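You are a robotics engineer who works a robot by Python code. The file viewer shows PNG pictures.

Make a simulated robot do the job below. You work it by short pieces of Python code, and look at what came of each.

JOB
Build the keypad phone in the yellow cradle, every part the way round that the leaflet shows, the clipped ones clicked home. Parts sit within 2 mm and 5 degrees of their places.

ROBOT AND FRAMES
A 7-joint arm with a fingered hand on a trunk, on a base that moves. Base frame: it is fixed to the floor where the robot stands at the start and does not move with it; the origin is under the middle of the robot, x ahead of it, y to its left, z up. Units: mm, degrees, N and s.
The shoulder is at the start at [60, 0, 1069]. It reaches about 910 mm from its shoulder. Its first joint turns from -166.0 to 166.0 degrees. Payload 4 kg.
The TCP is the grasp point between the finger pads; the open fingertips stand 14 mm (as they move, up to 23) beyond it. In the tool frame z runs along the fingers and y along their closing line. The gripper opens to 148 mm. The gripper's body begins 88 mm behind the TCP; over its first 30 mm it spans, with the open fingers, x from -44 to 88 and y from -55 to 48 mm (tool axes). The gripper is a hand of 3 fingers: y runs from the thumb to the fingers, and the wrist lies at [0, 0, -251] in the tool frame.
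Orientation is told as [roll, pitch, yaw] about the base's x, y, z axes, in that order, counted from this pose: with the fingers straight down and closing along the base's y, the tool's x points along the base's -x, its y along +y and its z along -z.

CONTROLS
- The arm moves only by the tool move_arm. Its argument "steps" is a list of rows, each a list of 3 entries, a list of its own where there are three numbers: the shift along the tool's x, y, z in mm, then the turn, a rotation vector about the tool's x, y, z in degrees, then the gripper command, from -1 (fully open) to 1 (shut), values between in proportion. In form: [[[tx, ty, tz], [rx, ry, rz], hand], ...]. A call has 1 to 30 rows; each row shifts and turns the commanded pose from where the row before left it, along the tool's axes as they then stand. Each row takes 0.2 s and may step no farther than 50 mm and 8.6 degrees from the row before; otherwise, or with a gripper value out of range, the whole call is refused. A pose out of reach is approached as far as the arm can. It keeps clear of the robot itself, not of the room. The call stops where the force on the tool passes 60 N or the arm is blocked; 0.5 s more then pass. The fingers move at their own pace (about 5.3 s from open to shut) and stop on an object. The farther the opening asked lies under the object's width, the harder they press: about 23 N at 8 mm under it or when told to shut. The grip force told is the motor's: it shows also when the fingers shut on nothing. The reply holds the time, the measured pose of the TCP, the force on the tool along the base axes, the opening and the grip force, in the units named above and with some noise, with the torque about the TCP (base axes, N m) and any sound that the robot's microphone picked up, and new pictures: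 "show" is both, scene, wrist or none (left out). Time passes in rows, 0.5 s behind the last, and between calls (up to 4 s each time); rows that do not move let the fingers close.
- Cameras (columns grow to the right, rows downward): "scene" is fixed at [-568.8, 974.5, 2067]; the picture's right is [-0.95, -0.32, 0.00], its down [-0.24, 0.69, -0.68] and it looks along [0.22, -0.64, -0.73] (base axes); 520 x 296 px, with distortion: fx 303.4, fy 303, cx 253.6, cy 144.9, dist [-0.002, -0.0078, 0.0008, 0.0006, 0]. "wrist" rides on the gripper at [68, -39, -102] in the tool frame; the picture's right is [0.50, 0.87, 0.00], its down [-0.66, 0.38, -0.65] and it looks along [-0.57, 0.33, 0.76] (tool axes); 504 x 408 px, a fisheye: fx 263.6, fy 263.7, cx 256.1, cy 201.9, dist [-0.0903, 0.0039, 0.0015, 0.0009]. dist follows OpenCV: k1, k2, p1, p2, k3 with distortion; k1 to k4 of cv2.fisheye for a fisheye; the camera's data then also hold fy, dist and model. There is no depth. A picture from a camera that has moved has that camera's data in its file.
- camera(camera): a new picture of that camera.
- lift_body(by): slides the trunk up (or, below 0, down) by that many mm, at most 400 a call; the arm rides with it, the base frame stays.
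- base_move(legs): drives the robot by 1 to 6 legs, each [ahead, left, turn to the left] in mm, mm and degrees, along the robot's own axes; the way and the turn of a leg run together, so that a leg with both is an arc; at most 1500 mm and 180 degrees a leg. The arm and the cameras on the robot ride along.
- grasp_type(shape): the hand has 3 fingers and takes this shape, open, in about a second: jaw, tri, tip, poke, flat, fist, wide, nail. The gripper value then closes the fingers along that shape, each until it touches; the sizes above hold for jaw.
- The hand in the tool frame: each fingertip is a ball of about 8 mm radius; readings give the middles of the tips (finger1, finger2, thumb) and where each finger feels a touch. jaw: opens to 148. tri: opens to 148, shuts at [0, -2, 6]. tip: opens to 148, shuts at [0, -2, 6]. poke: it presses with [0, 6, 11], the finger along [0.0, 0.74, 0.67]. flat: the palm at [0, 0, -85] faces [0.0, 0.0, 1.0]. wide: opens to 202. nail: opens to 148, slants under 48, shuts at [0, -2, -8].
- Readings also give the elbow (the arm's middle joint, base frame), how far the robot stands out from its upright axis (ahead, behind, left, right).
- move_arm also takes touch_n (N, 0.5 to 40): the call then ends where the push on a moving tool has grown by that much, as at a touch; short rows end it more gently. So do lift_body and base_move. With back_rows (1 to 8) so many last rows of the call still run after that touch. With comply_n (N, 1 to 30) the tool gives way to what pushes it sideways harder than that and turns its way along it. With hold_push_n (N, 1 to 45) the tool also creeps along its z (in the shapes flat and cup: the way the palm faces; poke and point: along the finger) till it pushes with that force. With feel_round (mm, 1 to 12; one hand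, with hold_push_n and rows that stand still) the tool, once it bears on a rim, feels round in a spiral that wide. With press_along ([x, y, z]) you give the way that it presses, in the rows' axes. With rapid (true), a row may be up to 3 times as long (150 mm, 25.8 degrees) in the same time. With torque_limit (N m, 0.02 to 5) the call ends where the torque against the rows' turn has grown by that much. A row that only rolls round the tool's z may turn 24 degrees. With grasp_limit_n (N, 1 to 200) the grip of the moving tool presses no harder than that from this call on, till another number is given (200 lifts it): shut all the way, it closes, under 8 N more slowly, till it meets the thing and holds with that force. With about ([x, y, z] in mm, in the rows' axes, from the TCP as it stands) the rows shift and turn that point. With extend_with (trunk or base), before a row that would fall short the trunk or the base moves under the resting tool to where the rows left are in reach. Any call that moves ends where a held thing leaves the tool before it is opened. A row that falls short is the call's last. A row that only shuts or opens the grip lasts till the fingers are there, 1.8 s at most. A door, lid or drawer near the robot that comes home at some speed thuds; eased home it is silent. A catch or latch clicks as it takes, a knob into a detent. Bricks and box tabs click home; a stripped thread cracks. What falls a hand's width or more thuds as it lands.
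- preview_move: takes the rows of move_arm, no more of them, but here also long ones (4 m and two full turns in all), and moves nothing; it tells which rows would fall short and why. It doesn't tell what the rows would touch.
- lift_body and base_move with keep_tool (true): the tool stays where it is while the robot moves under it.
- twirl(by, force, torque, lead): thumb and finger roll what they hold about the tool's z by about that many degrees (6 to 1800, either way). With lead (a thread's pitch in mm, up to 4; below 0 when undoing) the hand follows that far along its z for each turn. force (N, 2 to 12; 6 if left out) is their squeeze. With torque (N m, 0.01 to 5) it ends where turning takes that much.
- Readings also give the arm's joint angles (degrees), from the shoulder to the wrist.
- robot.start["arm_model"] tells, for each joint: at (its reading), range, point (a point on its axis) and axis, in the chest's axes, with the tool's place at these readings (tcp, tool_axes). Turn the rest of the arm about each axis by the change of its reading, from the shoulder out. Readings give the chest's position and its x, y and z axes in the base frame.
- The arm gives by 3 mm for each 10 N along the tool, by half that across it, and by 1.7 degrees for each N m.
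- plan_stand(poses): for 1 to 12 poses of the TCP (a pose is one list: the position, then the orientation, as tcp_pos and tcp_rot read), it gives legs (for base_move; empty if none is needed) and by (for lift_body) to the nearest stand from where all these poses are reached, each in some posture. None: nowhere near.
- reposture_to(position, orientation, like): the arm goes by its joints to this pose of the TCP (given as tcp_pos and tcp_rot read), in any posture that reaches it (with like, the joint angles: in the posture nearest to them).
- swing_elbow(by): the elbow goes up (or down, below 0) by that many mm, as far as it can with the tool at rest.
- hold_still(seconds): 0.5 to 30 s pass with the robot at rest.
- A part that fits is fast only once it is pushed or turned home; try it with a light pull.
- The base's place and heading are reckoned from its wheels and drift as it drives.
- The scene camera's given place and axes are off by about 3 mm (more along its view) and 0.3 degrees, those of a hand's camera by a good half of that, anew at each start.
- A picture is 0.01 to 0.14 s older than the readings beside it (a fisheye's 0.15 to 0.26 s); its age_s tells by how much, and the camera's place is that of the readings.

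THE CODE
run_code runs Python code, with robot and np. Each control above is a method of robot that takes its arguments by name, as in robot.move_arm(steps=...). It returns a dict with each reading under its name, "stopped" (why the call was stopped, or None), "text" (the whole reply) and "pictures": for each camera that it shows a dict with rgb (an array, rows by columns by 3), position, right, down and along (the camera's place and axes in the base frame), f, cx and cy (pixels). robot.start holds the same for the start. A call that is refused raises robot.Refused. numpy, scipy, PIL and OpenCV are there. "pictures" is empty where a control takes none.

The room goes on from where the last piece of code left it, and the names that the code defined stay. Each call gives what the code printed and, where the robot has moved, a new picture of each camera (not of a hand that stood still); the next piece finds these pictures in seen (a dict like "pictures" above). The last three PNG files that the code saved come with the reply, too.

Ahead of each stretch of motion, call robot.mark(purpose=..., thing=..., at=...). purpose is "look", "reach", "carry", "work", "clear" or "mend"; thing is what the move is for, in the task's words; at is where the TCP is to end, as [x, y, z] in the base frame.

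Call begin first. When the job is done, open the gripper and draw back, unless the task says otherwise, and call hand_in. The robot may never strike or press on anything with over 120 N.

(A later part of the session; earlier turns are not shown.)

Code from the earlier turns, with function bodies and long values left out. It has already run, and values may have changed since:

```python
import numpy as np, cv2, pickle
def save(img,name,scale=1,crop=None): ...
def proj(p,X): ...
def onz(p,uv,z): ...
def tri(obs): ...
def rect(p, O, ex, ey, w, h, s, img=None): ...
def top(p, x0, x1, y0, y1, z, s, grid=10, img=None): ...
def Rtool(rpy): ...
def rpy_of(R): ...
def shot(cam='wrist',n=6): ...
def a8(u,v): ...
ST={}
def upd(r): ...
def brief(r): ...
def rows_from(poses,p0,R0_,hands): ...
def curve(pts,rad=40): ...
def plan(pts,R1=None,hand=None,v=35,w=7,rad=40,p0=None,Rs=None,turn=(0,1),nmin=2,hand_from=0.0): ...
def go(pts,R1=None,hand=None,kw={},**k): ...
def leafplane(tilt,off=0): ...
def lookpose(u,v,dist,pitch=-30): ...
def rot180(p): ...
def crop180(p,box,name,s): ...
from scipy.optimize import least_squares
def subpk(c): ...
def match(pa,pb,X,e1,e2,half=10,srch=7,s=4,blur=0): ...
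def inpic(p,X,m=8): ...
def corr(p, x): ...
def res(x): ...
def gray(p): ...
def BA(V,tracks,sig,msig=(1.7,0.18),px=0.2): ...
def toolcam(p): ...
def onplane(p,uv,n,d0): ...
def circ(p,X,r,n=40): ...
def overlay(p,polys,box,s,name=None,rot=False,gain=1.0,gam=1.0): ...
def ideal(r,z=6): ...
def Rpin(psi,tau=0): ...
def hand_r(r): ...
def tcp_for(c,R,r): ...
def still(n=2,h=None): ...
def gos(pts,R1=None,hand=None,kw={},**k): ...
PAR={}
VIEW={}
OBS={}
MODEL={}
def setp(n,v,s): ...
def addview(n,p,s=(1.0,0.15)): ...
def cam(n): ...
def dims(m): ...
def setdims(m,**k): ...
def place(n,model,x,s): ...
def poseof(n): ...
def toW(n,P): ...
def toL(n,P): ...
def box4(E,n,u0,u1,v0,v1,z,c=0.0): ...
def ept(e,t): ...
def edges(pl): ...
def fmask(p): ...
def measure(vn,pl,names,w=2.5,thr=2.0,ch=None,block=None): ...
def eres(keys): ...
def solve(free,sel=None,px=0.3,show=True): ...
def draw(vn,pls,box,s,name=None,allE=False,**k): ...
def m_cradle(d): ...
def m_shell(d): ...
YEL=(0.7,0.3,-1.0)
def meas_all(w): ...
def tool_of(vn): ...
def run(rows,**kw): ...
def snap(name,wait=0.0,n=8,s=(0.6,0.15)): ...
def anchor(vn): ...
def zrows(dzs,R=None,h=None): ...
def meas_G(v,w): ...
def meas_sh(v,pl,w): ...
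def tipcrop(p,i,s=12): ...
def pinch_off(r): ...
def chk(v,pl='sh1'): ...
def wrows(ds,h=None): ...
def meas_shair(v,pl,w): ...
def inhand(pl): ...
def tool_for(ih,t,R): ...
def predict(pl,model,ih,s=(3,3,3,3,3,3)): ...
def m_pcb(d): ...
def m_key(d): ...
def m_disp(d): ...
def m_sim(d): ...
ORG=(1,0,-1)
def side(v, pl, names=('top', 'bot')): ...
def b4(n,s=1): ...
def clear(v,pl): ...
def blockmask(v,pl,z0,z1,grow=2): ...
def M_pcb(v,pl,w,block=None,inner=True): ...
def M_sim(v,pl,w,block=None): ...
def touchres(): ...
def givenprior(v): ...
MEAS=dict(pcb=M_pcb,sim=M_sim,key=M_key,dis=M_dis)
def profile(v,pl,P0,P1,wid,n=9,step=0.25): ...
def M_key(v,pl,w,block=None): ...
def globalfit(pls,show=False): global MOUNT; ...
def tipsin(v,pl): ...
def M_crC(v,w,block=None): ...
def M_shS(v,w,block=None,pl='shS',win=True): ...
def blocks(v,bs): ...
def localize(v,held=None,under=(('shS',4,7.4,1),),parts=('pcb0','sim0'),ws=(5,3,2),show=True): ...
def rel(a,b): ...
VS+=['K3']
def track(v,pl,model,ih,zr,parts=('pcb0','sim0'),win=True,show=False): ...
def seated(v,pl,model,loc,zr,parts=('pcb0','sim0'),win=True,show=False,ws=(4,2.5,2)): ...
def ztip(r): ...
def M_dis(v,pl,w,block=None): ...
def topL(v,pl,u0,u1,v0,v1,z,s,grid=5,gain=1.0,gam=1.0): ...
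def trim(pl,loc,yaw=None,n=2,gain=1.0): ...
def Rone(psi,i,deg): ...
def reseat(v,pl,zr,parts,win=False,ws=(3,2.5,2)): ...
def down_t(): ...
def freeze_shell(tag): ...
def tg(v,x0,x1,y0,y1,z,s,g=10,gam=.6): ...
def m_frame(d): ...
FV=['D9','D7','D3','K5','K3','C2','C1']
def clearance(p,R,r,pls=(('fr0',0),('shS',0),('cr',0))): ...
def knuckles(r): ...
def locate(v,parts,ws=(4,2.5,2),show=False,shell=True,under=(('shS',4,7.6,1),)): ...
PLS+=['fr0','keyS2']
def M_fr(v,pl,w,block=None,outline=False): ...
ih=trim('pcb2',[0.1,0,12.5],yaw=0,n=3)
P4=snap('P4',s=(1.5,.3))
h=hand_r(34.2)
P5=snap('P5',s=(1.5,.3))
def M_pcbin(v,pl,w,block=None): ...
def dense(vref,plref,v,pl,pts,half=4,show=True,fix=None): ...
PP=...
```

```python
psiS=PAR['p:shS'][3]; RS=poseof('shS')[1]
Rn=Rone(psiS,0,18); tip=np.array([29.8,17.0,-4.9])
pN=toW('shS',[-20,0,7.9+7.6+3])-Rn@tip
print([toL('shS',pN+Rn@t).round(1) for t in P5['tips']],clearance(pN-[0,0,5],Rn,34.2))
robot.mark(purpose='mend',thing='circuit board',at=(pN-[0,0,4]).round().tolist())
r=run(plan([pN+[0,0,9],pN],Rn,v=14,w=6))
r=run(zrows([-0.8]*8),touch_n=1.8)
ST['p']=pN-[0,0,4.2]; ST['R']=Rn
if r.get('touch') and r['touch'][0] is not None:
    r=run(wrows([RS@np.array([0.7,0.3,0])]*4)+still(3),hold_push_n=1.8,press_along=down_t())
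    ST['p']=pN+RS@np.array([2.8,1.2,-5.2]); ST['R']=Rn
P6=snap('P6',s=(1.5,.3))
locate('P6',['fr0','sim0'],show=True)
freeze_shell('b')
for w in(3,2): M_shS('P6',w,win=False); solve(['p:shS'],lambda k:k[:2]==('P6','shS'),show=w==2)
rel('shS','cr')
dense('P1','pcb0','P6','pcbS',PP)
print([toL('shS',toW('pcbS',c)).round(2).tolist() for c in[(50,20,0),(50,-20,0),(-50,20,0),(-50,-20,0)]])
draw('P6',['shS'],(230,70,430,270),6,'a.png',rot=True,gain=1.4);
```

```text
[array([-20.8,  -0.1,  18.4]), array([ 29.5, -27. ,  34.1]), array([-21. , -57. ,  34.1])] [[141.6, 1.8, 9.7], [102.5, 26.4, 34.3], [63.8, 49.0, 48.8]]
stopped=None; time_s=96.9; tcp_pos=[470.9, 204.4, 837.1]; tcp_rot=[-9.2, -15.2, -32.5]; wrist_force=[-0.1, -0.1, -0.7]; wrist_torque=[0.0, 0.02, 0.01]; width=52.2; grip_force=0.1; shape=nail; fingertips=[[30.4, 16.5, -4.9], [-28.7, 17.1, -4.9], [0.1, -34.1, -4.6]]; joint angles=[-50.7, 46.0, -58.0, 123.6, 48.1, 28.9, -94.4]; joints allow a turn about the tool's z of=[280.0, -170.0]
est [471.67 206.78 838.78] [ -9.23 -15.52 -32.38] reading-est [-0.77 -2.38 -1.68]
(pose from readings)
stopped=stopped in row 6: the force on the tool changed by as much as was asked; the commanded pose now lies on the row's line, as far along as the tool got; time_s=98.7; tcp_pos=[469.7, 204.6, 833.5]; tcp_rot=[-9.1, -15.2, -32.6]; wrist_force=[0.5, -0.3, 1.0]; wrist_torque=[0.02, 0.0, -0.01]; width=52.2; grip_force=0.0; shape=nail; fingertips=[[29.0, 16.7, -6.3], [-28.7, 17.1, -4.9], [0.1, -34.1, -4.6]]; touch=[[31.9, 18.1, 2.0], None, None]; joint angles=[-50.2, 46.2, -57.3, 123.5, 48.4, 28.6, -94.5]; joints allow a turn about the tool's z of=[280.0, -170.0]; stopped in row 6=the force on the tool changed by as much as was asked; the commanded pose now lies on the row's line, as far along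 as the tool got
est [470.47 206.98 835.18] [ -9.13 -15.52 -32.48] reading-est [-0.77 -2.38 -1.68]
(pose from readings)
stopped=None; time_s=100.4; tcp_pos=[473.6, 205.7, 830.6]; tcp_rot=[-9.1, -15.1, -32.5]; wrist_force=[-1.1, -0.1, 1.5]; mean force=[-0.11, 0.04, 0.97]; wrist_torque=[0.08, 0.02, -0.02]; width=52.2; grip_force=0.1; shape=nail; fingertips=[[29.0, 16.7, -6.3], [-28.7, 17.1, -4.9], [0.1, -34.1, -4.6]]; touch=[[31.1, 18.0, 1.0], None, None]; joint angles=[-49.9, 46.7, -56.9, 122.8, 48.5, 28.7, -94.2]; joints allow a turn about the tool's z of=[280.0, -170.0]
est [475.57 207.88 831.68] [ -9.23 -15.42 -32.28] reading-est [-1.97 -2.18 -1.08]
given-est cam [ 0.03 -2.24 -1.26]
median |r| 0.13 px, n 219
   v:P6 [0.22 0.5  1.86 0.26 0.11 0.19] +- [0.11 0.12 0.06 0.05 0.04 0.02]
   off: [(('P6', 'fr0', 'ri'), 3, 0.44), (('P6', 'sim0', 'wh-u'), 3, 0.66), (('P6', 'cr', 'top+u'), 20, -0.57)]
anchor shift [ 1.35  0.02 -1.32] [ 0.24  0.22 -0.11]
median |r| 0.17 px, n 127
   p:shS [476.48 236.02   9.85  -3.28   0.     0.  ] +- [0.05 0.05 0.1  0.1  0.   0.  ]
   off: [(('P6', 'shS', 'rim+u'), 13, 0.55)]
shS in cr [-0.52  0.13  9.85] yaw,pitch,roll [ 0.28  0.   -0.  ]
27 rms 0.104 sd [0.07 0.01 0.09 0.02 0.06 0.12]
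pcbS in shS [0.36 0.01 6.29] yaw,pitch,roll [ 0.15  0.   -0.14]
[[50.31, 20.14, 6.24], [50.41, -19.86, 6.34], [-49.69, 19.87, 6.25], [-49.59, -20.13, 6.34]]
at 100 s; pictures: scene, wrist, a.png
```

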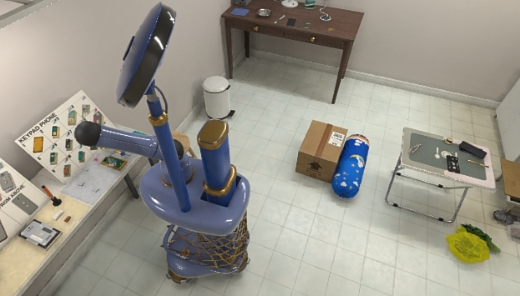

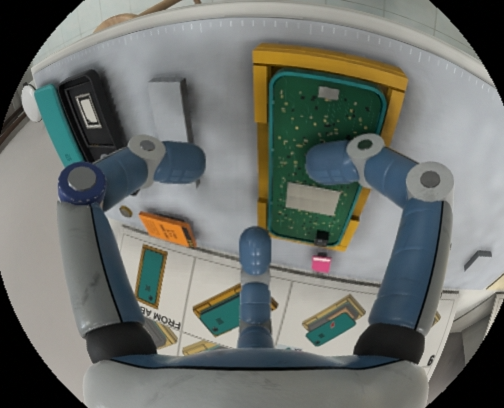

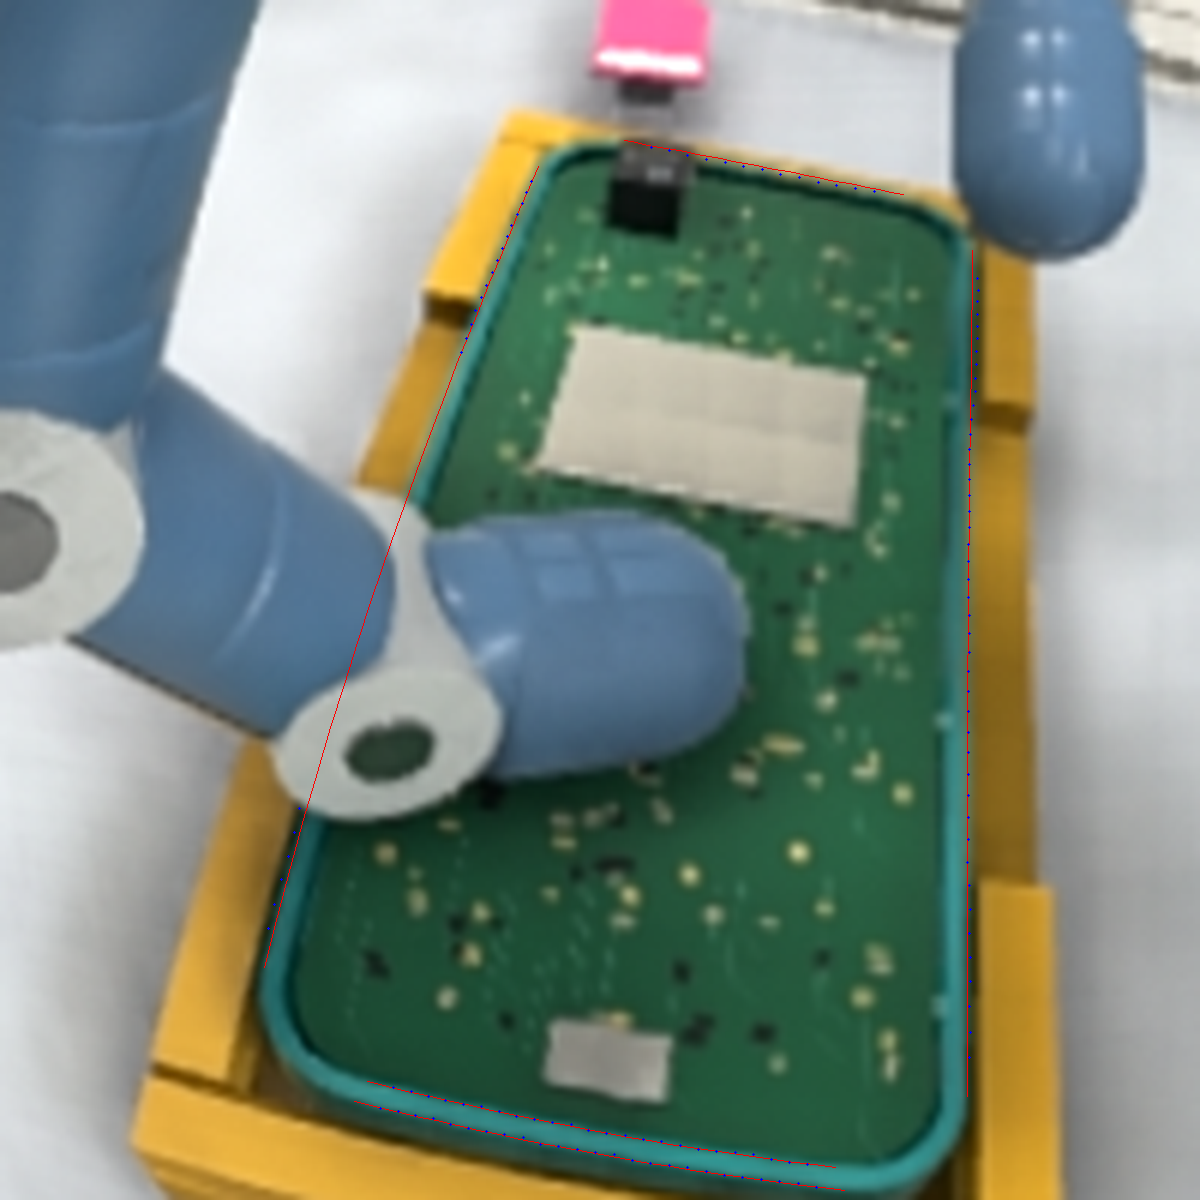

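```python
zm=PAR['zmat'][0]
solve(['v:w1'],lambda k:k[0]=='w1',show=False)
save(np.hstack([tg(v,395,535,-20,60,11,4.3,gam=.8) for v in('D9','P6','P2','w1')]),'a.png')
save(np.vstack([np.hstack([tg(v,540,600,30,145,z,4.1,gam=.8) for v in('P1','P6','w1')]) for z in(12.5,3)]),'b.png')
overlay(P6,[],(10,50,220,260),6,'c.png',rot=True,gam=.7);
```

```text
at 100 s; pictures: a.png, b.png, c.png
```

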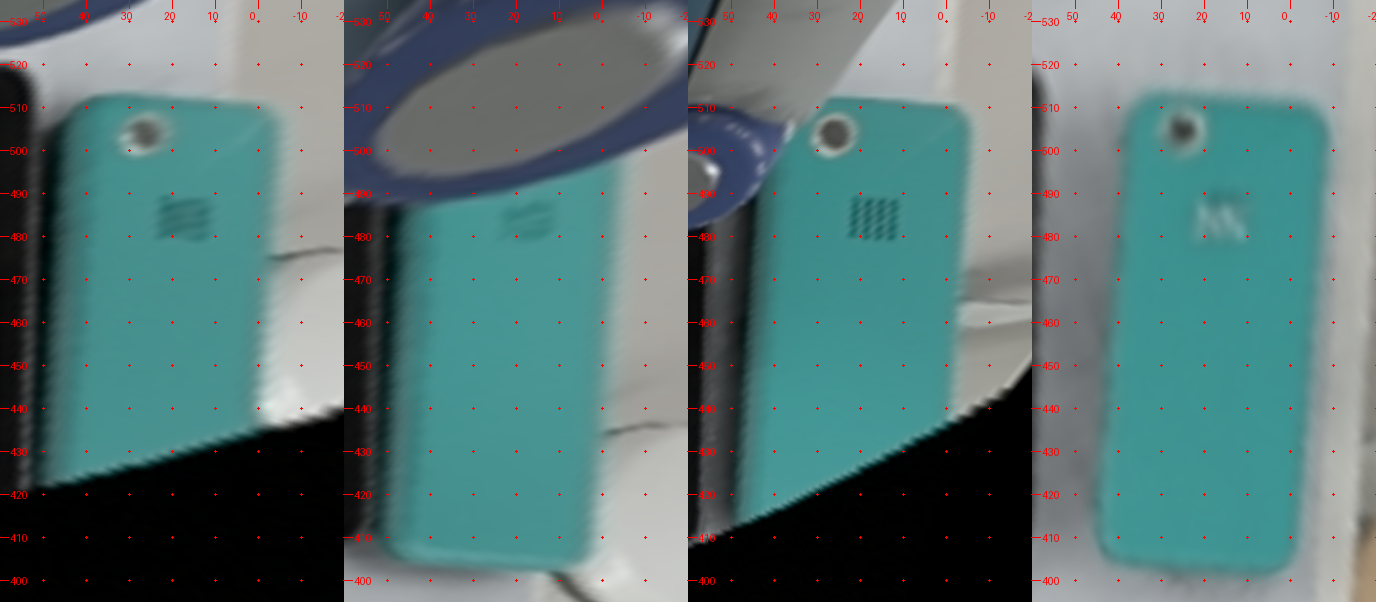

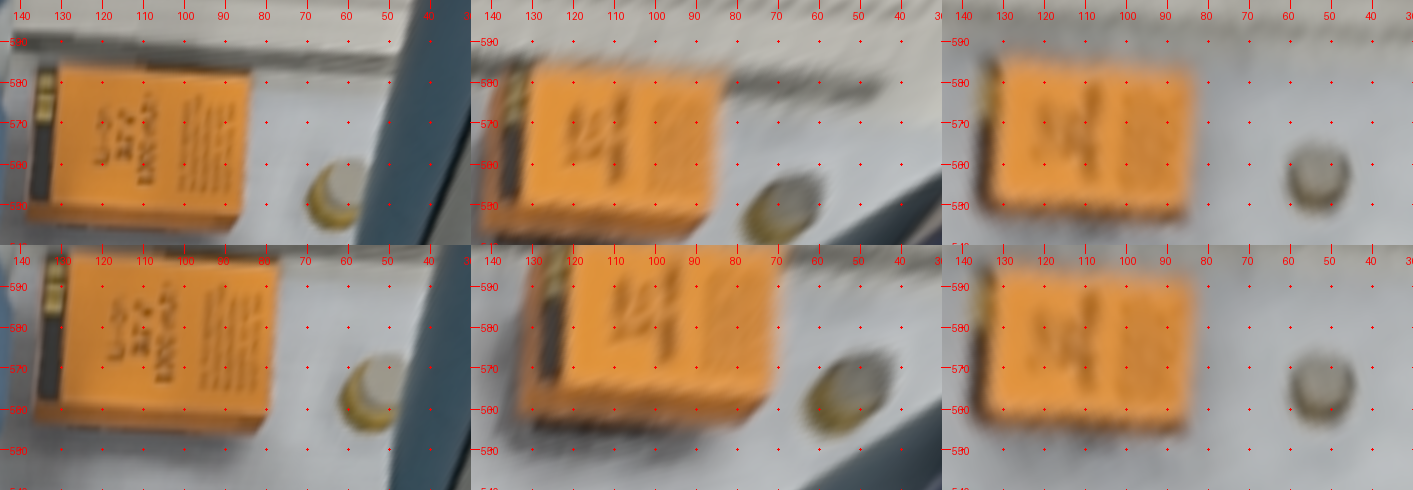

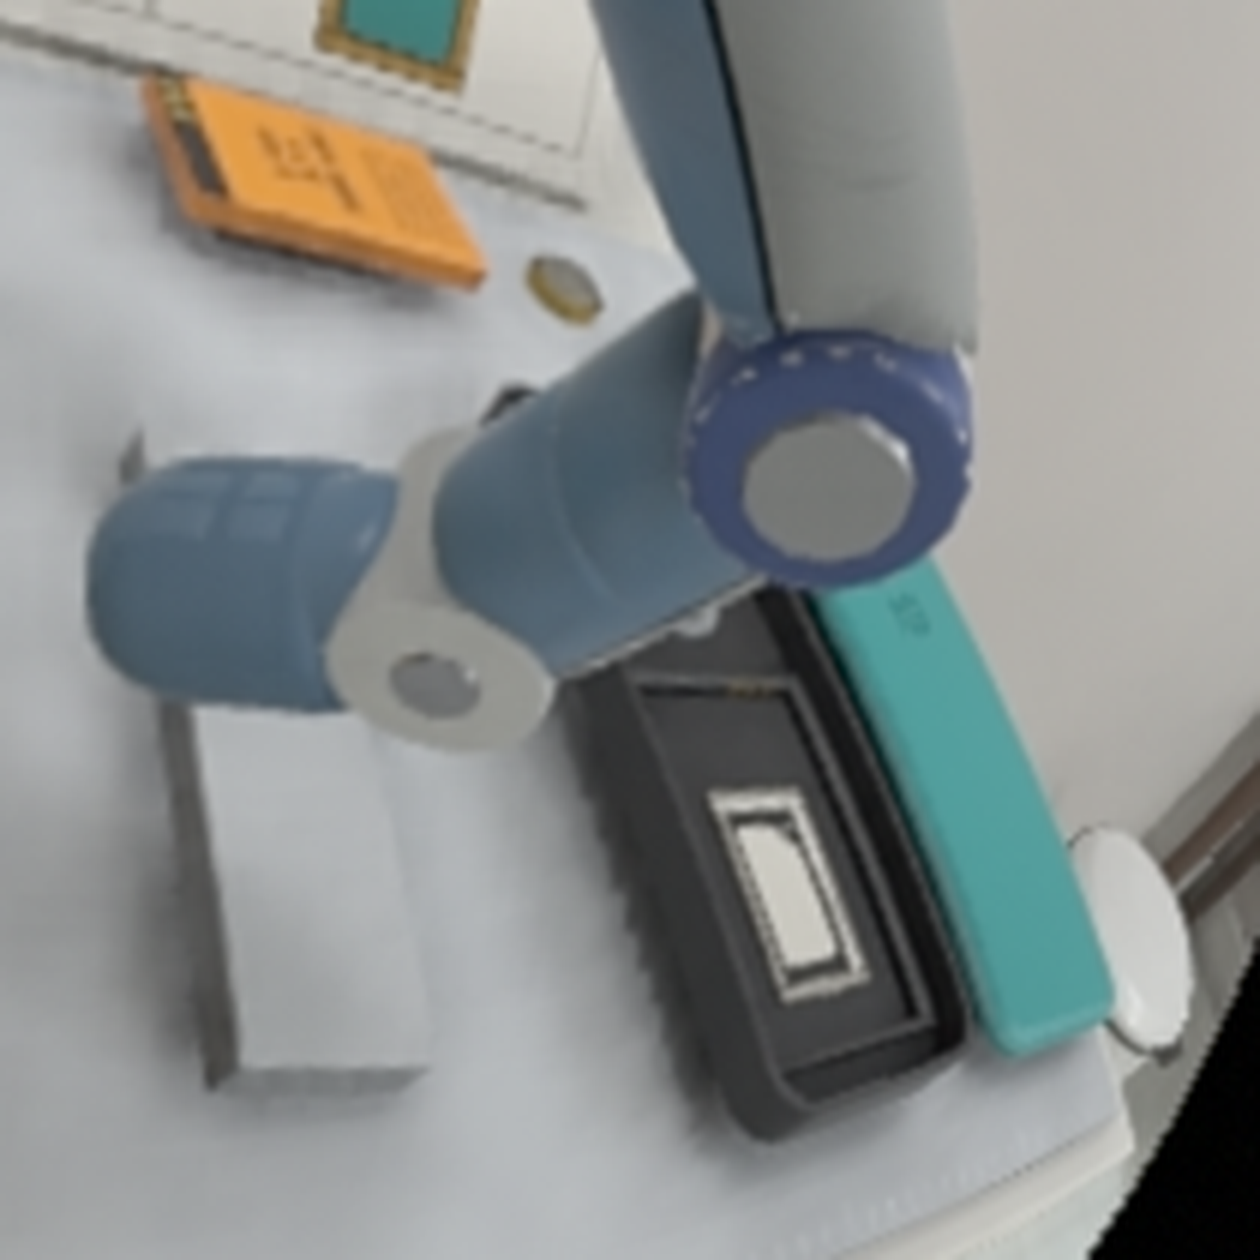

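```python
Rg=Rpin(PAR['p:fr0'][3],8)
pG=tcp_for(toW('fr0',[0.5,0,11.6]),Rg,33.6); print(pG)
robot.mark(purpose='reach',thing='mid frame',at=pG.round().tolist())
p1=ST['p']+[0,0,7]
h=hand_r(36.7)
rows=zrows([2.5,4.5])+plan([p1+[0,-15,14],pG+[0,12,32],pG+[0,0,12]],Rg,hand=h,p0=p1,rad=25,v=28,w=5); rows+=still(2,h)
r=run(rows)
F1=snap('F1',s=(1.5,.25))
def M_frO(v,pl,w,block=None):
    M_fr(v,pl,w,block,outline=True)
for w in(4,2.5,2): M_frO('F1','fr0',w); solve(['v:F1'],lambda k:k[0]=='F1',show=w==2,px=.3 if w<4 else 1)
anchor('F1'); tipsin('F1','fr0')
draw('F1',['fr0'],(165,20,345,225),6,'a.png',rot=True,gam=.6);
```

```text
[480.5191082   81.87679519 820.64489252]
stopped=None; time_s=102.9; tcp_pos=[478.5, 81.6, 831.8]; tcp_rot=[3.8, -6.7, -31.9]; wrist_force=[-0.5, -1.1, -0.1]; mean force=[0.46, 0.31, 0.01]; wrist_torque=[0.0, -0.01, 0.0]; width=56.6; grip_force=0.1; shape=nail; fingertips=[[32.2, 18.4, -0.9], [-31.1, 18.0, -3.1], [0.2, -37.7, -2.1]]; joint angles=[-11.2, 41.5, -43.6, 114.4, 53.8, 37.9, -126.2]; joints allow a turn about the tool's z of=[310.0, -140.0]
est [480.52  81.88 832.64] [  4.02  -6.92 -31.72] reading-est [-2.02 -0.28 -0.84]
given-est cam [-1.13 -0.15  0.57]
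median |r| 0.14 px, n 249
   v:F1 [ 1.4  -0.05  0.39  0.11  0.13 -0.05] +- [0.41 0.26 0.1  0.1  0.15 0.16]
   off: [(('F1', 'fr0', 'sf-u'), 12, -0.45), (('F1', 'fr0', 'so+v'), 16, -1.48), (('F1', 'fr0', 'so-v'), 13, 1.53)]
anchor shift [ 0.13  1.68 -0.47] [0.05 0.11 0.13]
tips [[-0.8, 33.7, 18.8], [53.1, 1.8, 28.5], [-1.1, -30.9, 19.9]] touch []
at 103 s; pictures: scene, wrist, a.png
```

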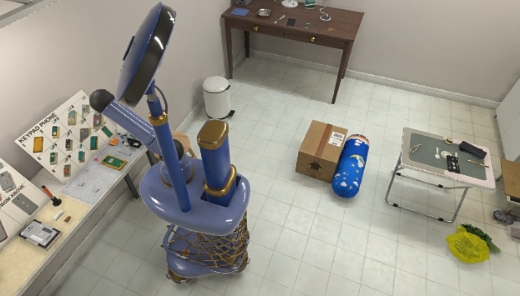

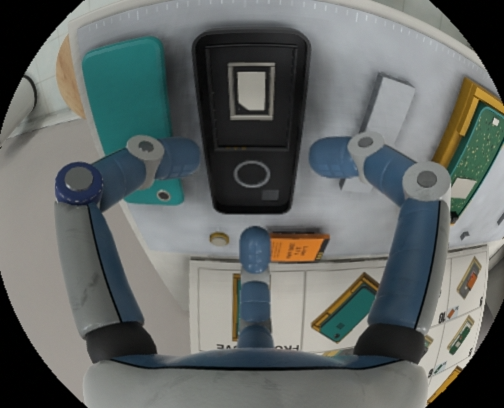

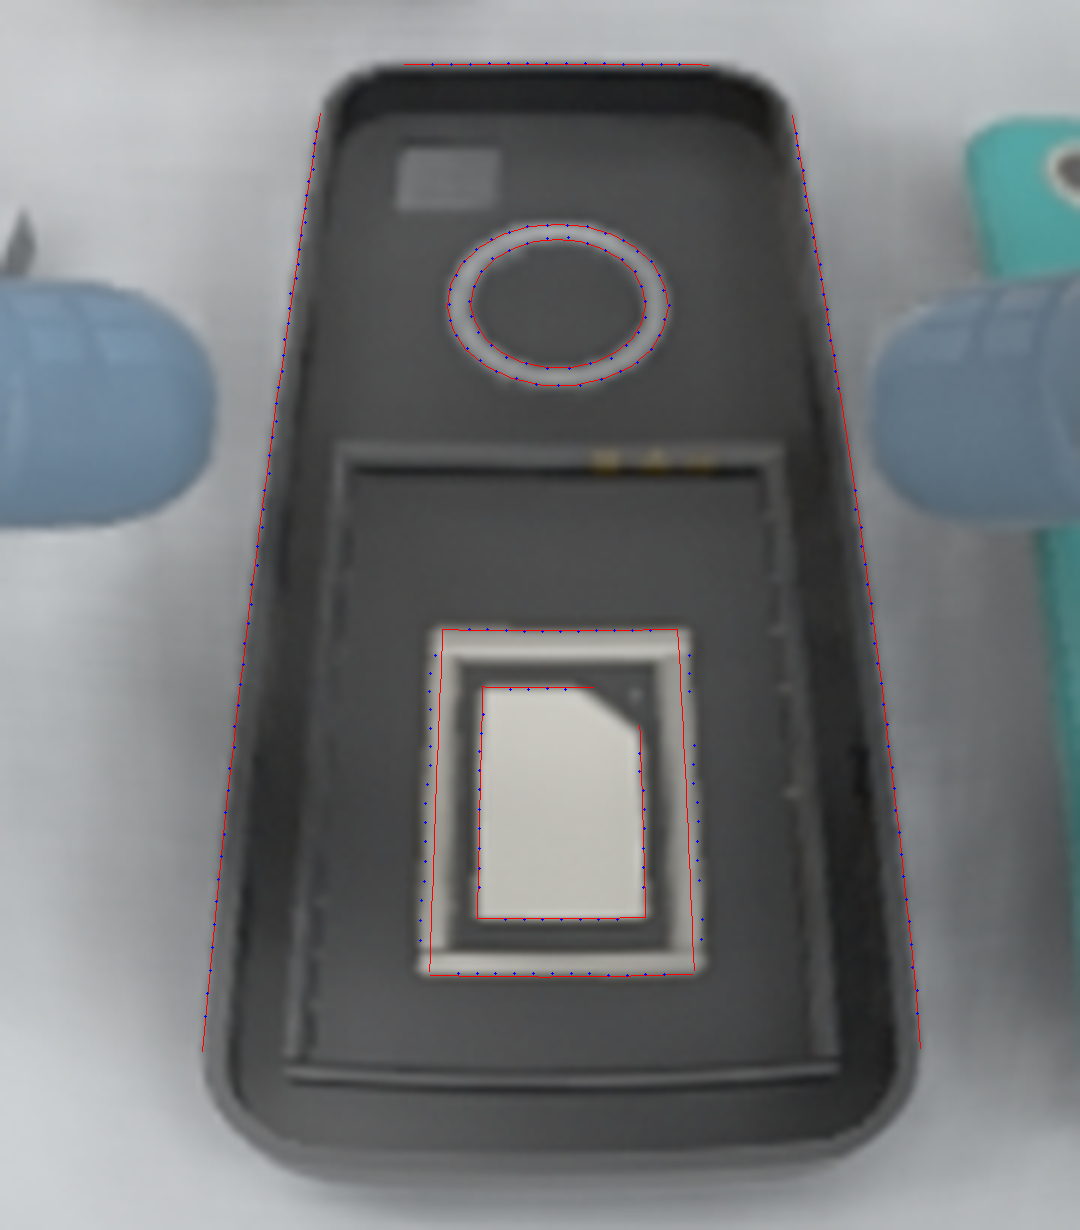

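```python
def M_fr(v,pl,w,block=None,outline=False):
    clear(v,pl)
    if outline: measure(v,pl,[(e[0],-e[1]) for e in side(v,pl) if e[0][:3]=='top'],w,thr=5,block=block)
    measure(v,pl,[('ro',-1),('ri',1)]+b4('sp'),min(w,2.0),thr=8,block=block)
    measure(v,pl,b4('so'),w,thr=8,block=block)
MEAS['fr']=M_fr
PAR['fr.sb'][:]=10; PAR['fr.sz'][:]=2.6
for v in FV+['P1','P2','P6']:
    keep={k:OBS[k] for k in OBS if k[:2]==(v,'fr0') and k[2][:3] in('top','rin') and v not in('P2','P6')}; M_fr(v,'fr0',2); OBS.update(keep)
M_frO('F1','fr0',2); measure('F1','fr0',[('rin-u',-1),('rin+v',1),('rin-v',-1)],1.8,thr=2)
locate_parts=None
measure('F1','cr',[('woFR',1),('woNR',1),('midR',1),('top-u',1)],2.5)
for x in('F1','P6'): givenprior(x); VS.append(x)
globalfit(PLS); anchor('F1'); tipsin('F1','fr0')
Rg=Rpin(PAR['p:fr0'][3],8)
pG=tcp_for(toW('fr0',[0.5,0,11.6]),Rg,33.6); print(pG-ST['p'])
h=hand_r(31)
r=run(plan([pG+[0,0,8.5],pG],Rg,v=4,rad=2)+still(1)+still(5,h),grasp_limit_n=4.5)
F2=snap('F2',s=(0.7,.2))
place('fr1','fr',PAR['p:fr0'],[3,3,3,4,5,4])
for w in(4,2.5,2):
    M_frO('F2','fr1',w); measure('F2','cr',[('woFR',1),('woNR',1),('midR',1),('top-u',1)],min(w,2.5)); solve(['v:F2','p:fr1'],lambda k:k[0]=='F2',show=w==2,px=.3 if w<4 else 1)
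tipsin('F2','fr1')
```

```text
mount [ 0.57  0.5   1.35  0.04  0.12 -0.11] zmat [804.41]
dis {'A': 22.75, 'B': 18.85, 't': 2.7, 'o1': -7.25, 'ow': 9.41, 'c0': -14.59, 'c1': -10.08, 'cw': 6.03}
sim {'A': 12.48, 'B': 7.58, 't': 0.51, 'w0': -10.62, 'w1': -7.33, 'ww': 6.6}
sh {'A': 55.66, 'B': 23.9, 'h': 8.07, 't': 1.64, 'f': 2.0, 'k0': -47.59, 'k1': -5.65, 'kw': 17.51, 'w0': 6.1, 'w1': 43.71, 'ww': 15.86}
key {'A': 23.22, 'B': 19.78, 't': 1.9, 'ru': 14.79, 'rr': 6.3, 'd0': -18.36, 'du': 7.23, 'dv': 11.95, 'dr': 2.0}
fr {'A': 55.62, 'B': 23.82, 'h': 7.06, 't': 1.6, 'f': 1.04, 'ru': 25.83, 'rz': 3.08, 'ro': 10.14, 'ri': 8.06, 'su': -23.81, 'sa': 14.92, 'sb': 9.91, 'sz': 1.85, 'pa': 10.06, 'pb': 6.0}
pcb {'A': 53.73, 'B': 21.89, 't': 0.76, 's0': 3.83, 's1': 23.87, 'sw': 13.97, 'sz': 1.15, 'u0': -51.36, 'u1': -46.32, 'uw': 4.03}
cr {'A': 63.09, 'B': 31.34, 'a': 56.39, 'b': 24.47, 'g': 27.8, 'h1': 10.28, 'h2': 14.29, 'c': 1.17}
cr [476.9  235.72   0.    -3.56  -0.    -0.  ]
sh0 [518.84 315.21   0.   178.8   -0.    -0.  ]
sh2 [517.12 314.3   -0.   178.54  -0.    -0.  ]
sh5 [479.5  235.15  18.59  -3.48   0.12   0.02]
shC [476.7  235.41  10.35  -3.57   0.48  -0.46]
pcb0 [479.35 156.46   8.32  -2.17   0.    -0.  ]
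key0 [461.19 408.97  11.33 -11.49   0.    -0.  ]
dis0 [549.38 406.34  10.35   5.07  -0.     0.  ]
sim0 [577.31 249.45   8.17   4.4   -0.     0.  ]
shS [476.4  235.91   9.91  -3.32   0.     0.  ]
key2 [449.99 237.83  21.78  -3.52   0.57   0.15]
keyS [449.66 237.05  14.29  -3.58  -0.14  -0.23]
dis2 [502.78 234.16  26.23  -2.67  -0.17   0.68]
dis3 [501.38 232.97  25.28  -3.64   0.45   0.45]
shSa [476.41 235.62  10.12  -3.58   0.     0.  ]
fr0 [462.65  82.     7.35  -1.44  -0.     0.  ]
keyS2 [449.87 237.21  14.27  -3.39  -0.01  -0.01]
shSb [476.35 235.9    9.99  -3.64  -0.    -0.  ]
anchor shift [-0.18 -0.35 -0.13] [-0.1  -0.2   0.04]
tips [[-0.9, 33.7, 18.5], [52.9, 1.8, 28.4], [-1.3, -30.9, 19.7]] touch []
[  0.02159933  -1.66441801 -11.33351304]
stopped=None; time_s=105.8; tcp_pos=[478.8, 77.4, 821.2]; tcp_rot=[3.8, -6.7, -31.9]; wrist_force=[-0.1, -0.5, -0.1]; mean force=[0.15, 0.11, 0.11]; wrist_torque=[0.01, -0.01, 0.0]; width=47.8; grip_force=5.0; shape=nail; fingertips=[[28.5, 19.0, -8.3], [-22.9, 12.3, -10.1], [-0.3, -34.8, -6.7]]; touch=[[27.6, 13.0, -0.1], None, [5.1, -29.7, 0.8]]; joint angles=[-9.6, 42.7, -42.0, 114.1, 55.2, 36.8, -127.6]; joints allow a turn about the tool's z of=[310.0, -140.0]
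est [480.49  81.55 820.71] [  4.02  -6.92 -31.69] reading-est [-1.69 -4.15  0.49]
given-est cam [-0.29 -2.06  0.31]
median |r| 0.17 px, n 270
   v:F2 [ 0.19 -0.24  0.33 -0.22  0.15 -0.17] +- [0.61 0.59 0.62 0.16 0.17 0.17]
   p:fr1 [463.81  83.26   8.63  -3.76  -2.66  -0.26] +- [0.73 0.58 0.56 0.18 0.2  0.53]
   off: []
tips [[0.2, 29.8, 13.8], [42.4, 0.1, 19.4], [1.2, -31.2, 11.6]] touch [[-0.9, 24.1, 5.4], None, [-0.6, -24.1, 4.0]]
at 106 s; pictures: scene, wrist
```

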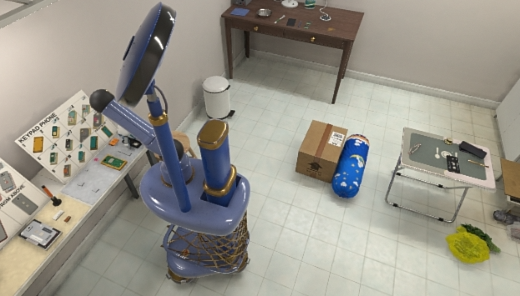

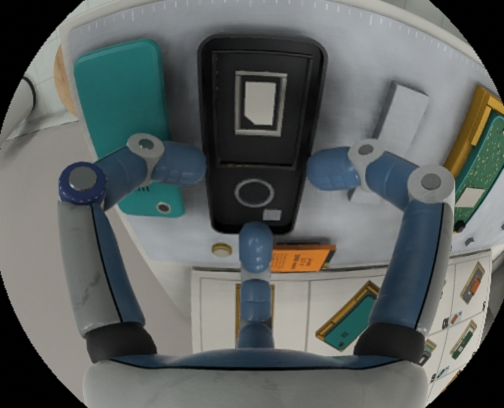

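```python
anchor('F2'); ih=inhand('fr1')
pT,RT=tool_for(ih,toW('shS',[0,0,16.5]),poseof('shS')[1])
robot.mark(purpose='carry',thing='mid frame',at=(pT-[0,0,8.4]).round().tolist())
p1=ST['p']+[0,0,13]
rows=zrows([3,5,5])+plan([p1+[0,8,17],pT+[0,-14,11],pT],RT,p0=p1,v=24,rad=18); rows+=still(3)
r=run(rows)
F3=snap('F3',s=(1.5,.3))
track('F3','fr2','fr',ih,(0,7.1),parts=('sim0',),win=False,show=True)
M_frO('F3','fr2',2); solve(['p:fr2'],lambda k:k[:2]==('F3','fr2')); rel('fr2','shS')
draw('F3',['fr2','shS','cr','sim0'],(150,0,370,270),4.6,'a.png',rot=True,gam=.7);
```

```text
anchor shift [ 0.45  0.49 -0.05] [-0.04 -0.22  0.22]
stopped=None; time_s=109.1; tcp_pos=[492.6, 230.2, 837.4]; tcp_rot=[3.1, -4.5, -31.3]; wrist_force=[-1.0, -0.8, 0.4]; mean force=[0.15, 0.15, -0.48]; wrist_torque=[-0.01, 0.01, -0.01]; width=47.6; grip_force=3.9; shape=nail; fingertips=[[30.1, 18.2, -6.5], [-24.4, 13.4, -9.9], [-0.3, -34.8, -6.7]]; touch=[[28.8, 12.4, 1.0], None, [4.6, -28.4, 1.0]]; joint angles=[-35.1, 40.8, -47.4, 116.8, 51.5, 38.9, -104.7]; joints allow a turn about the tool's z of=[290.0, -160.0]
est [493.86 234.76 837.63] [  3.09  -4.65 -30.92] reading-est [-1.26 -4.56 -0.23]
given-est cam [-0.52 -3.8  -0.22]
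median |r| 0.07 px, n 80
   v:F3 [-1.7   1.84  0.07  0.29 -0.34  0.05] +- [0.57 0.18 0.11 0.07 0.19 0.19]
   off: []
anchor shift [ 0.8  -2.46  0.83] [-0.19  0.3  -0.28]
median |r| 0.14 px, n 162
   p:fr2 [476.06 233.65  27.28  -0.85   0.48  -0.34] +- [0.1  0.04 0.17 0.08 0.2  0.63]
   off: []
fr2 in shS [-0.21 -2.28 17.37] yaw,pitch,roll [ 2.47  0.48 -0.34]
tips [[-0.3, 27.5, 29.1], [45.2, -2.1, 36.6], [2.0, -33.5, 29.2]] touch [[-1.1, 21.9, 21.5], None, [1.3, -25.5, 21.4]]
median |r| 0.14 px, n 251
   p:fr2 [476.14 233.65  27.17  -0.87   0.27   0.17] +- [0.06 0.03 0.1  0.05 0.13 0.53]
   off: [(('F3', 'fr2', 'top+u'), 2, -0.38)]
fr2 in shS [-0.12 -2.27 17.25] yaw,pitch,roll [2.45 0.27 0.17]
at 109 s; pictures: scene, wrist, a.png
```

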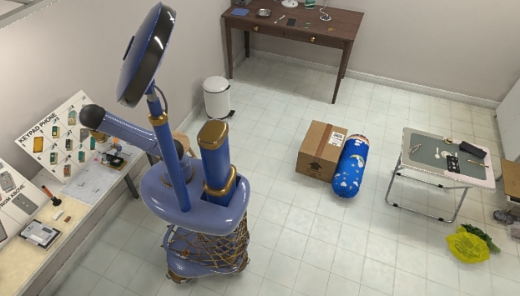

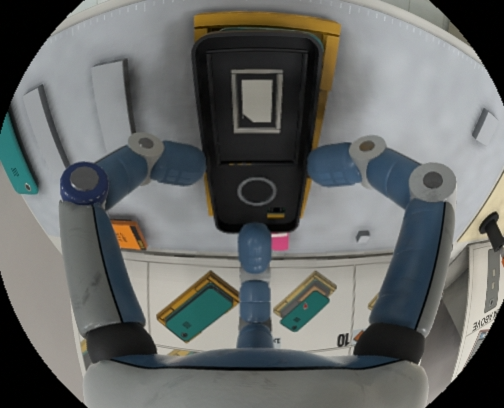

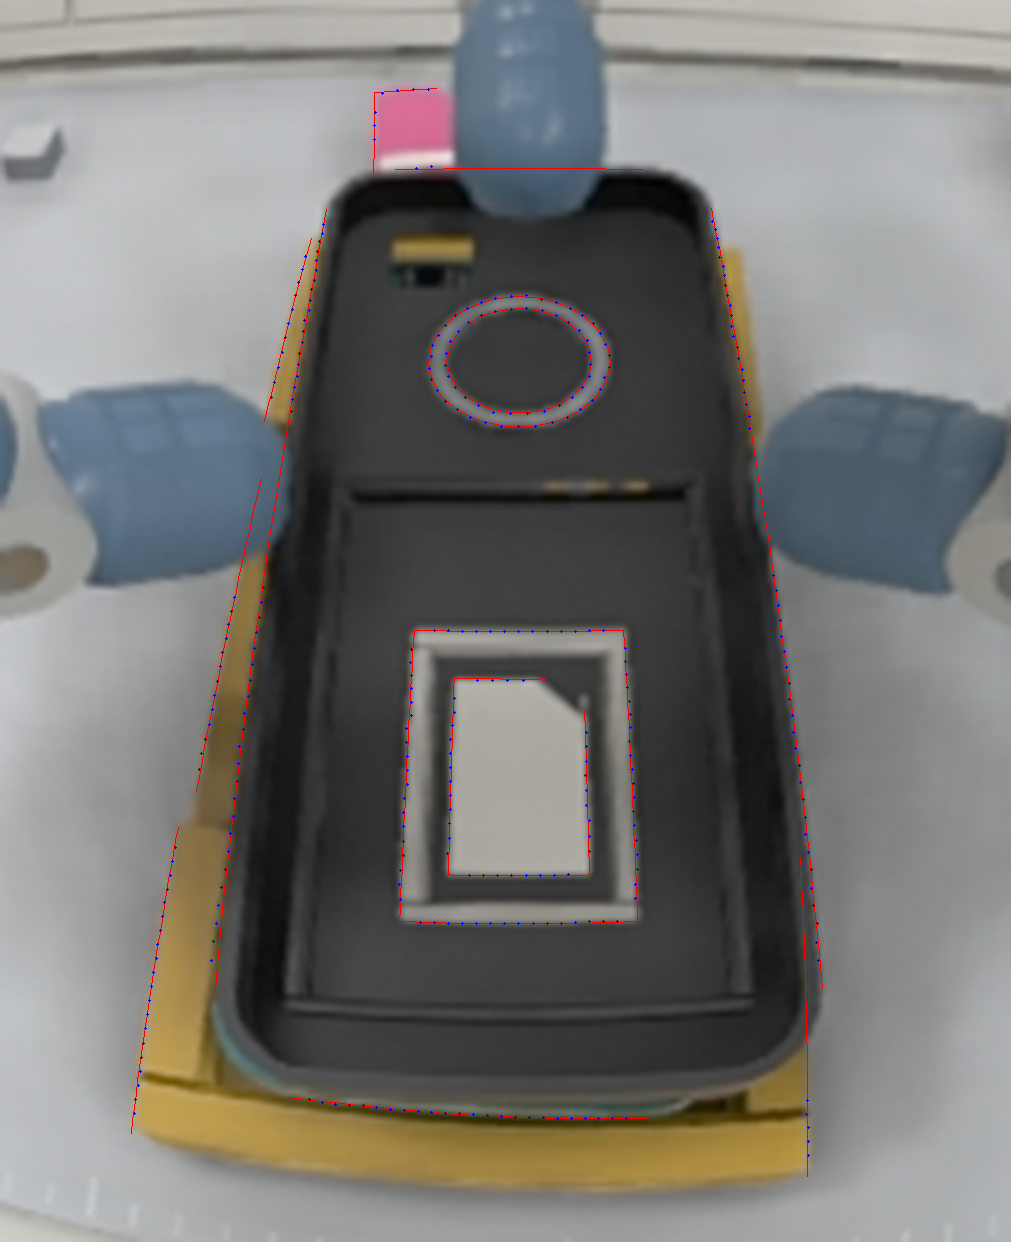

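```python
def m_bat(d):
    E={}; A,B=d['A'],d['B']; box4(E,'top',-A,A,-B,B,0,1.5); box4(E,'bot',-A,A,-B,B,-d['t'],1.5)
    for s in('+v','-v'): e=E['top'+s]; E['top'+s]=(e[0],(d['s0']-.5,e[1][1],0))
    E['st-u']=((d['s0'],-2,0),(d['s0'],B-2,0)); return E
def m_ped(d):
    E={}; box4(E,'top',-d['A'],d['A'],-d['B'],d['B'],0,1); return E
MODEL.update(bat=m_bat,ped=m_ped)
setdims('bat',A=(26.5,.5),B=(17,.5),t=(5,1),s0=(21.3,1)); setdims('ped',A=(44,4),B=(11,2))
place('bat0','bat',[566.3,111,12.5,87.7,0,0],[5,5,2,4,.001,.001])
save(np.hstack([tg(v,425,535,135,180,7.35,6,gam=1) for v in('P3','P5','P6','F1','F3')]),'a.png')
def M_bat(v,pl,w,block=None):
    clear(v,pl); sd=side(v,pl)
    measure(v,pl,[e for e in sd if e[0]!='top+u'],w,ch=ORG,thr=8,block=block); measure(v,pl,[('st-u',-1)],w,thr=8,block=block)
    measure(v,pl,[('top'+e[0][3:],e[1]) for e in sd if e[0][:3]=='bot' and e[0]!='bot+u'],min(w,2),thr=4,block=block)
MEAS['bat']=M_bat
for w in(3,2):
    for v in('P1','P6','F1','D9','D7','K5','C1','C2'): M_bat(v,'bat0',w)
    solve(['p:bat0','bat.*'],lambda k:k[1]=='bat0',show=w==2)
```

```text
median |r| 0.15 px, n 181
   bat.A [26.35] +- [0.07]
   bat.B [17.] +- [0.07]
   bat.t [4.17] +- [0.09]
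   bat.s0 [20.44] +- [0.14]
   p:bat0 [566.02 111.26  12.85  86.25  -0.    -0.  ] +- [0.18 0.13 0.12 0.23 0.   0.  ]
   off: [(('F1', 'bat0', 'top-v'), 11, 0.6), (('F1', 'bat0', 'top+v'), 16, 0.42)]
at 109 s; pictures: a.png
```

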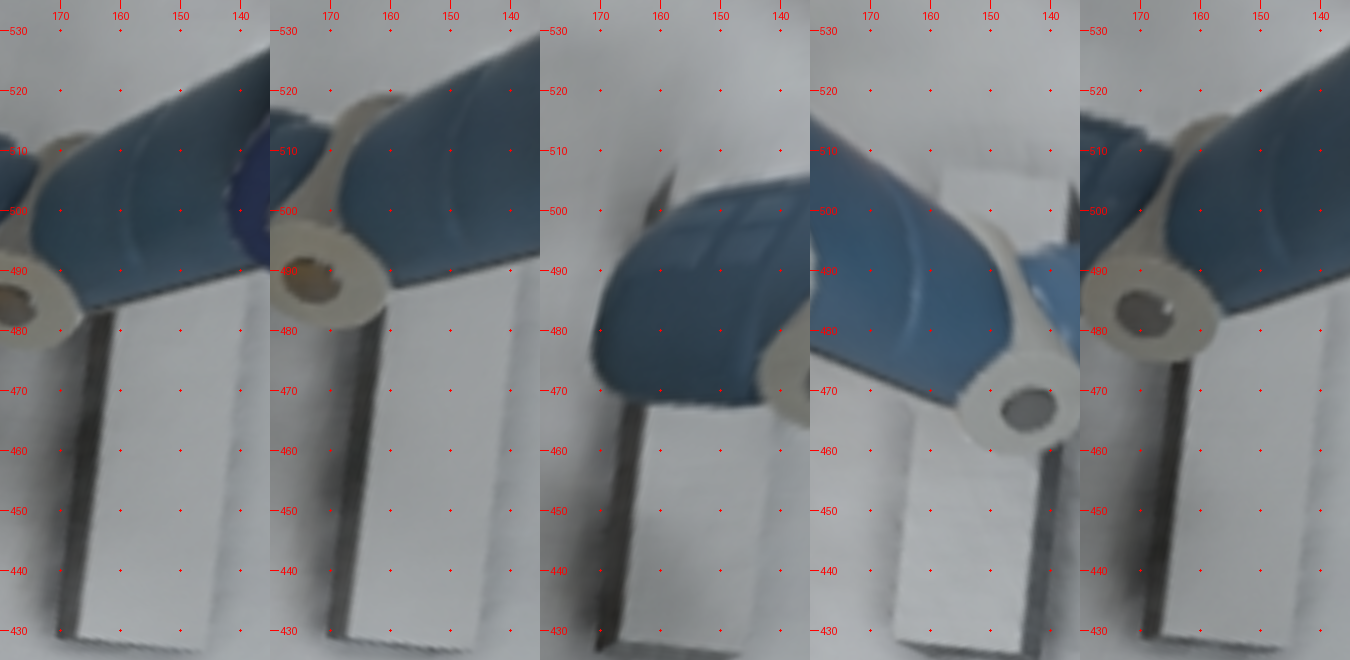

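```python
setdims('ped',A=(39.5,.5),B=(10.8,1)); place('ped0','ped',[467,151.8,7.35,-6.7,0,0],[3,3,.5,3,.001,.001])
def M_ped(v,pl,w,block=None):
    clear(v,pl); measure(v,pl,b4('top')[1:],w,thr=4,block=block)
MEAS['ped']=M_ped
for v in('P3','P5'): solve(['v:'+v],lambda k:k[0]==v and k[1] in('cr','sim0','shSb'),show=False); M_fr(v,'fr0',2); solve(['v:'+v],lambda k:k[0]==v and k[1] in('cr','sim0','shSb','fr0'),show=False)
for w in(3,2):
    for v in('P3','P5','P6','F1'): M_ped(v,'ped0',w)
    solve(['p:ped0','ped.*'],lambda k:k[1]=='ped0',show=False)
def M_crC(v,w,block=None):
    clear(v,'cr')
    measure(v,'cr',[('woFR',1),('woNR',1),('midR',1),('woFL',-1),('woNL',-1),('midL',-1),('top+u',-1)],w,ch=YEL,thr=5,block=block)
    if w<=3.5: measure(v,'cr',[('etNL',-1),('etNR',-1),('etFL',1),('etFR',1),('ebFL',-1),('ebFR',-1)],min(w,2.5),block=block,thr=5)
    if toL('cr',cam(v)['position'])[0]<-69: measure(v,'cr',[('top-u',1)],min(w,2.5),thr=2,block=block)
track('F3','fr2','fr',inhand('fr2'),(0,7.1),parts=('sim0','ped0','bat0'),win=False)
M_frO('F3','fr2',2)
for x in('P5','F3'): givenprior(x); VS.append(x)
PLS+=['bat0','ped0','fr2']
import io,contextlib
with contextlib.redirect_stdout(io.StringIO()): globalfit(PLS)
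print(PAR['p:bat0'].round(2),dims('bat')); rel('fr2','shS'); anchor('F3')
ih=inhand('fr2'); pT,RT=tool_for(ih,toW('shS',[0,0,14.0]),poseof('shS')[1])
r=run(plan([pT],RT,v=2.5,nmin=3)+still(2))
F4=snap('F4',s=(1.5,.3))
LM=('sim0','ped0','bat0')
track('F4','fr3','fr',ih,(0,7.1),parts=LM,win=False); M_frO('F4','fr3',2); solve(['p:fr3'],lambda k:k[:2]==('F4','fr3'),show=False); rel('fr3','shS')
```

```text
anchor shift [-0.56 -0.21  0.08] [ 0.28 -0.12 -0.11]
fr2 in shS [-0.75 -2.45 17.42] yaw,pitch,roll [ 2.37  0.37 -0.03]
tips [[-0.8, 27.3, 29.3], [44.7, -2.5, 36.7], [1.3, -33.7, 29.1]] touch [[-1.6, 21.7, 21.7], None, [0.7, -25.7, 21.4]]
[566.27 111.11  12.77  86.33  -0.    -0.  ] {'A': np.float64(26.364578789505803), 'B': np.float64(17.046568310582167), 't': np.float64(4.21759933385628), 's0': np.float64(20.477337949054714)}
fr2 in shS [-0.74 -2.47 17.28] yaw,pitch,roll [2.38 0.04 0.48]
anchor shift [-0.15 -0.08 -0.1 ] [ 0.04 -0.03  0.01]
stopped=None; time_s=110.2; tcp_pos=[493.9, 230.8, 832.6]; tcp_rot=[2.2, -5.0, -33.8]; wrist_force=[-0.9, 0.3, -0.2]; mean force=[0.09, 0.02, -0.16]; wrist_torque=[-0.01, -0.03, -0.01]; width=47.6; grip_force=4.6; shape=nail; fingertips=[[30.1, 18.2, -6.5], [-24.4, 13.4, -9.9], [-0.3, -34.8, -6.7]]; touch=[[28.5, 12.5, 0.9], None, [4.6, -28.6, 1.0]]; joint angles=[-36.4, 42.0, -48.0, 116.6, 51.6, 38.4, -101.4]; joints allow a turn about the tool's z of=[290.0, -170.0]
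est [494.75 233.73 835.19] [  2.72  -4.74 -33.65] reading-est [-0.85 -2.93 -2.59]
given-est cam [-0.37 -0.28 -1.15]
anchor shift [-0.14 -0.9  -1.14] [-0.5   0.15 -0.06]
fr3 in shS [-0.15 -0.96 12.96] yaw,pitch,roll [-0.04  0.26 -0.9 ]
tips [[1.0, 28.9, 24.4], [45.1, -2.6, 32.2], [0.5, -32.2, 25.1]] touch [[0.2, 23.1, 16.9], None, [0.1, -24.4, 17.3]]
fr3 in shS [-0.13 -0.98 12.88] yaw,pitch,roll [-0.07  0.37 -1.84]
at 110 s; pictures: scene, wrist
```

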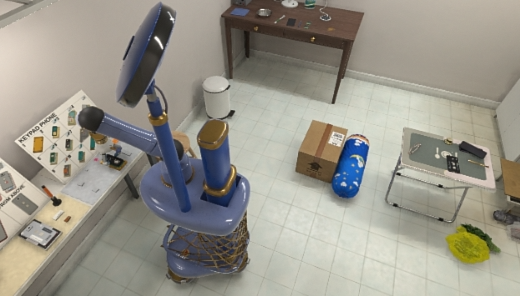

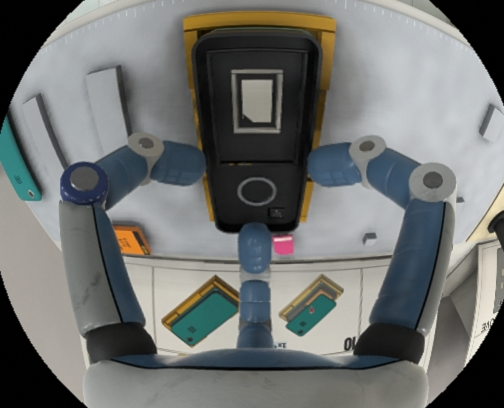

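```python
PAR['p:fr3'][5]=-0.8; PAR['p:fr3'][4]=0.25
ih=inhand('fr3'); pT,RT=tool_for(ih,toW('shS',[0,0,9.8]),poseof('shS')[1])
r=run(rows_from([(pT+[0,0,2.7],RT),(pT+[0,0,1.3],RT),(pT,RT)],ST['p'],ST['R'],[ST['h']]*3)+still(2),touch_n=2.5)
ST['p'],ST['R']=pT,RT
F5=snap('F5',s=(1.5,.3))
track('F5','fr3','fr',ih,(0,7.1),parts=LM,win=False); M_frO('F5','fr3',2); solve(['p:fr3'],lambda k:k[:2]==('F5','fr3'),show=False); rel('fr3','shS')
draw('F5',['fr3','cr'],(160,0,360,250),5,'a.png',rot=True,gam=.7);
```

```text
stopped=None; time_s=111.4; tcp_pos=[493.9, 232.7, 829.6]; tcp_rot=[3.1, -4.6, -33.8]; wrist_force=[-0.1, 0.7, 1.5]; mean force=[-0.08, 0.04, 0.19]; wrist_torque=[0.0, 0.0, 0.01]; width=47.6; grip_force=4.3; shape=nail; fingertips=[[30.1, 18.2, -6.5], [-24.4, 13.4, -9.9], [-0.3, -34.8, -6.7]]; touch=[[28.8, 12.1, 0.9], None, [4.5, -28.9, 0.5]]; joint angles=[-35.1, 41.9, -46.8, 116.7, 52.6, 38.1, -102.6]; joints allow a turn about the tool's z of=[290.0, -170.0]
est [494.77 233.73 831.04] [  3.05  -4.71 -33.67] reading-est [-0.87 -1.03 -1.44]
given-est cam [-0.54 -1.   -0.4 ]
anchor shift [ 0.3   0.38 -0.06] [ 0.14  0.03 -0.09]
fr3 in shS [0.22 0.46 9.87] yaw,pitch,roll [-0.04  0.17  0.04]
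tips [[1.3, 30.1, 21.7], [45.4, -1.5, 29.2], [0.8, -31.0, 21.5]] touch [[0.1, 24.3, 14.1], None, [0.4, -23.4, 14.3]]
fr3 in shS [0.25 0.44 9.77] yaw,pitch,roll [-0.06  0.23 -0.79]
at 111 s; pictures: scene, wrist, a.png
```

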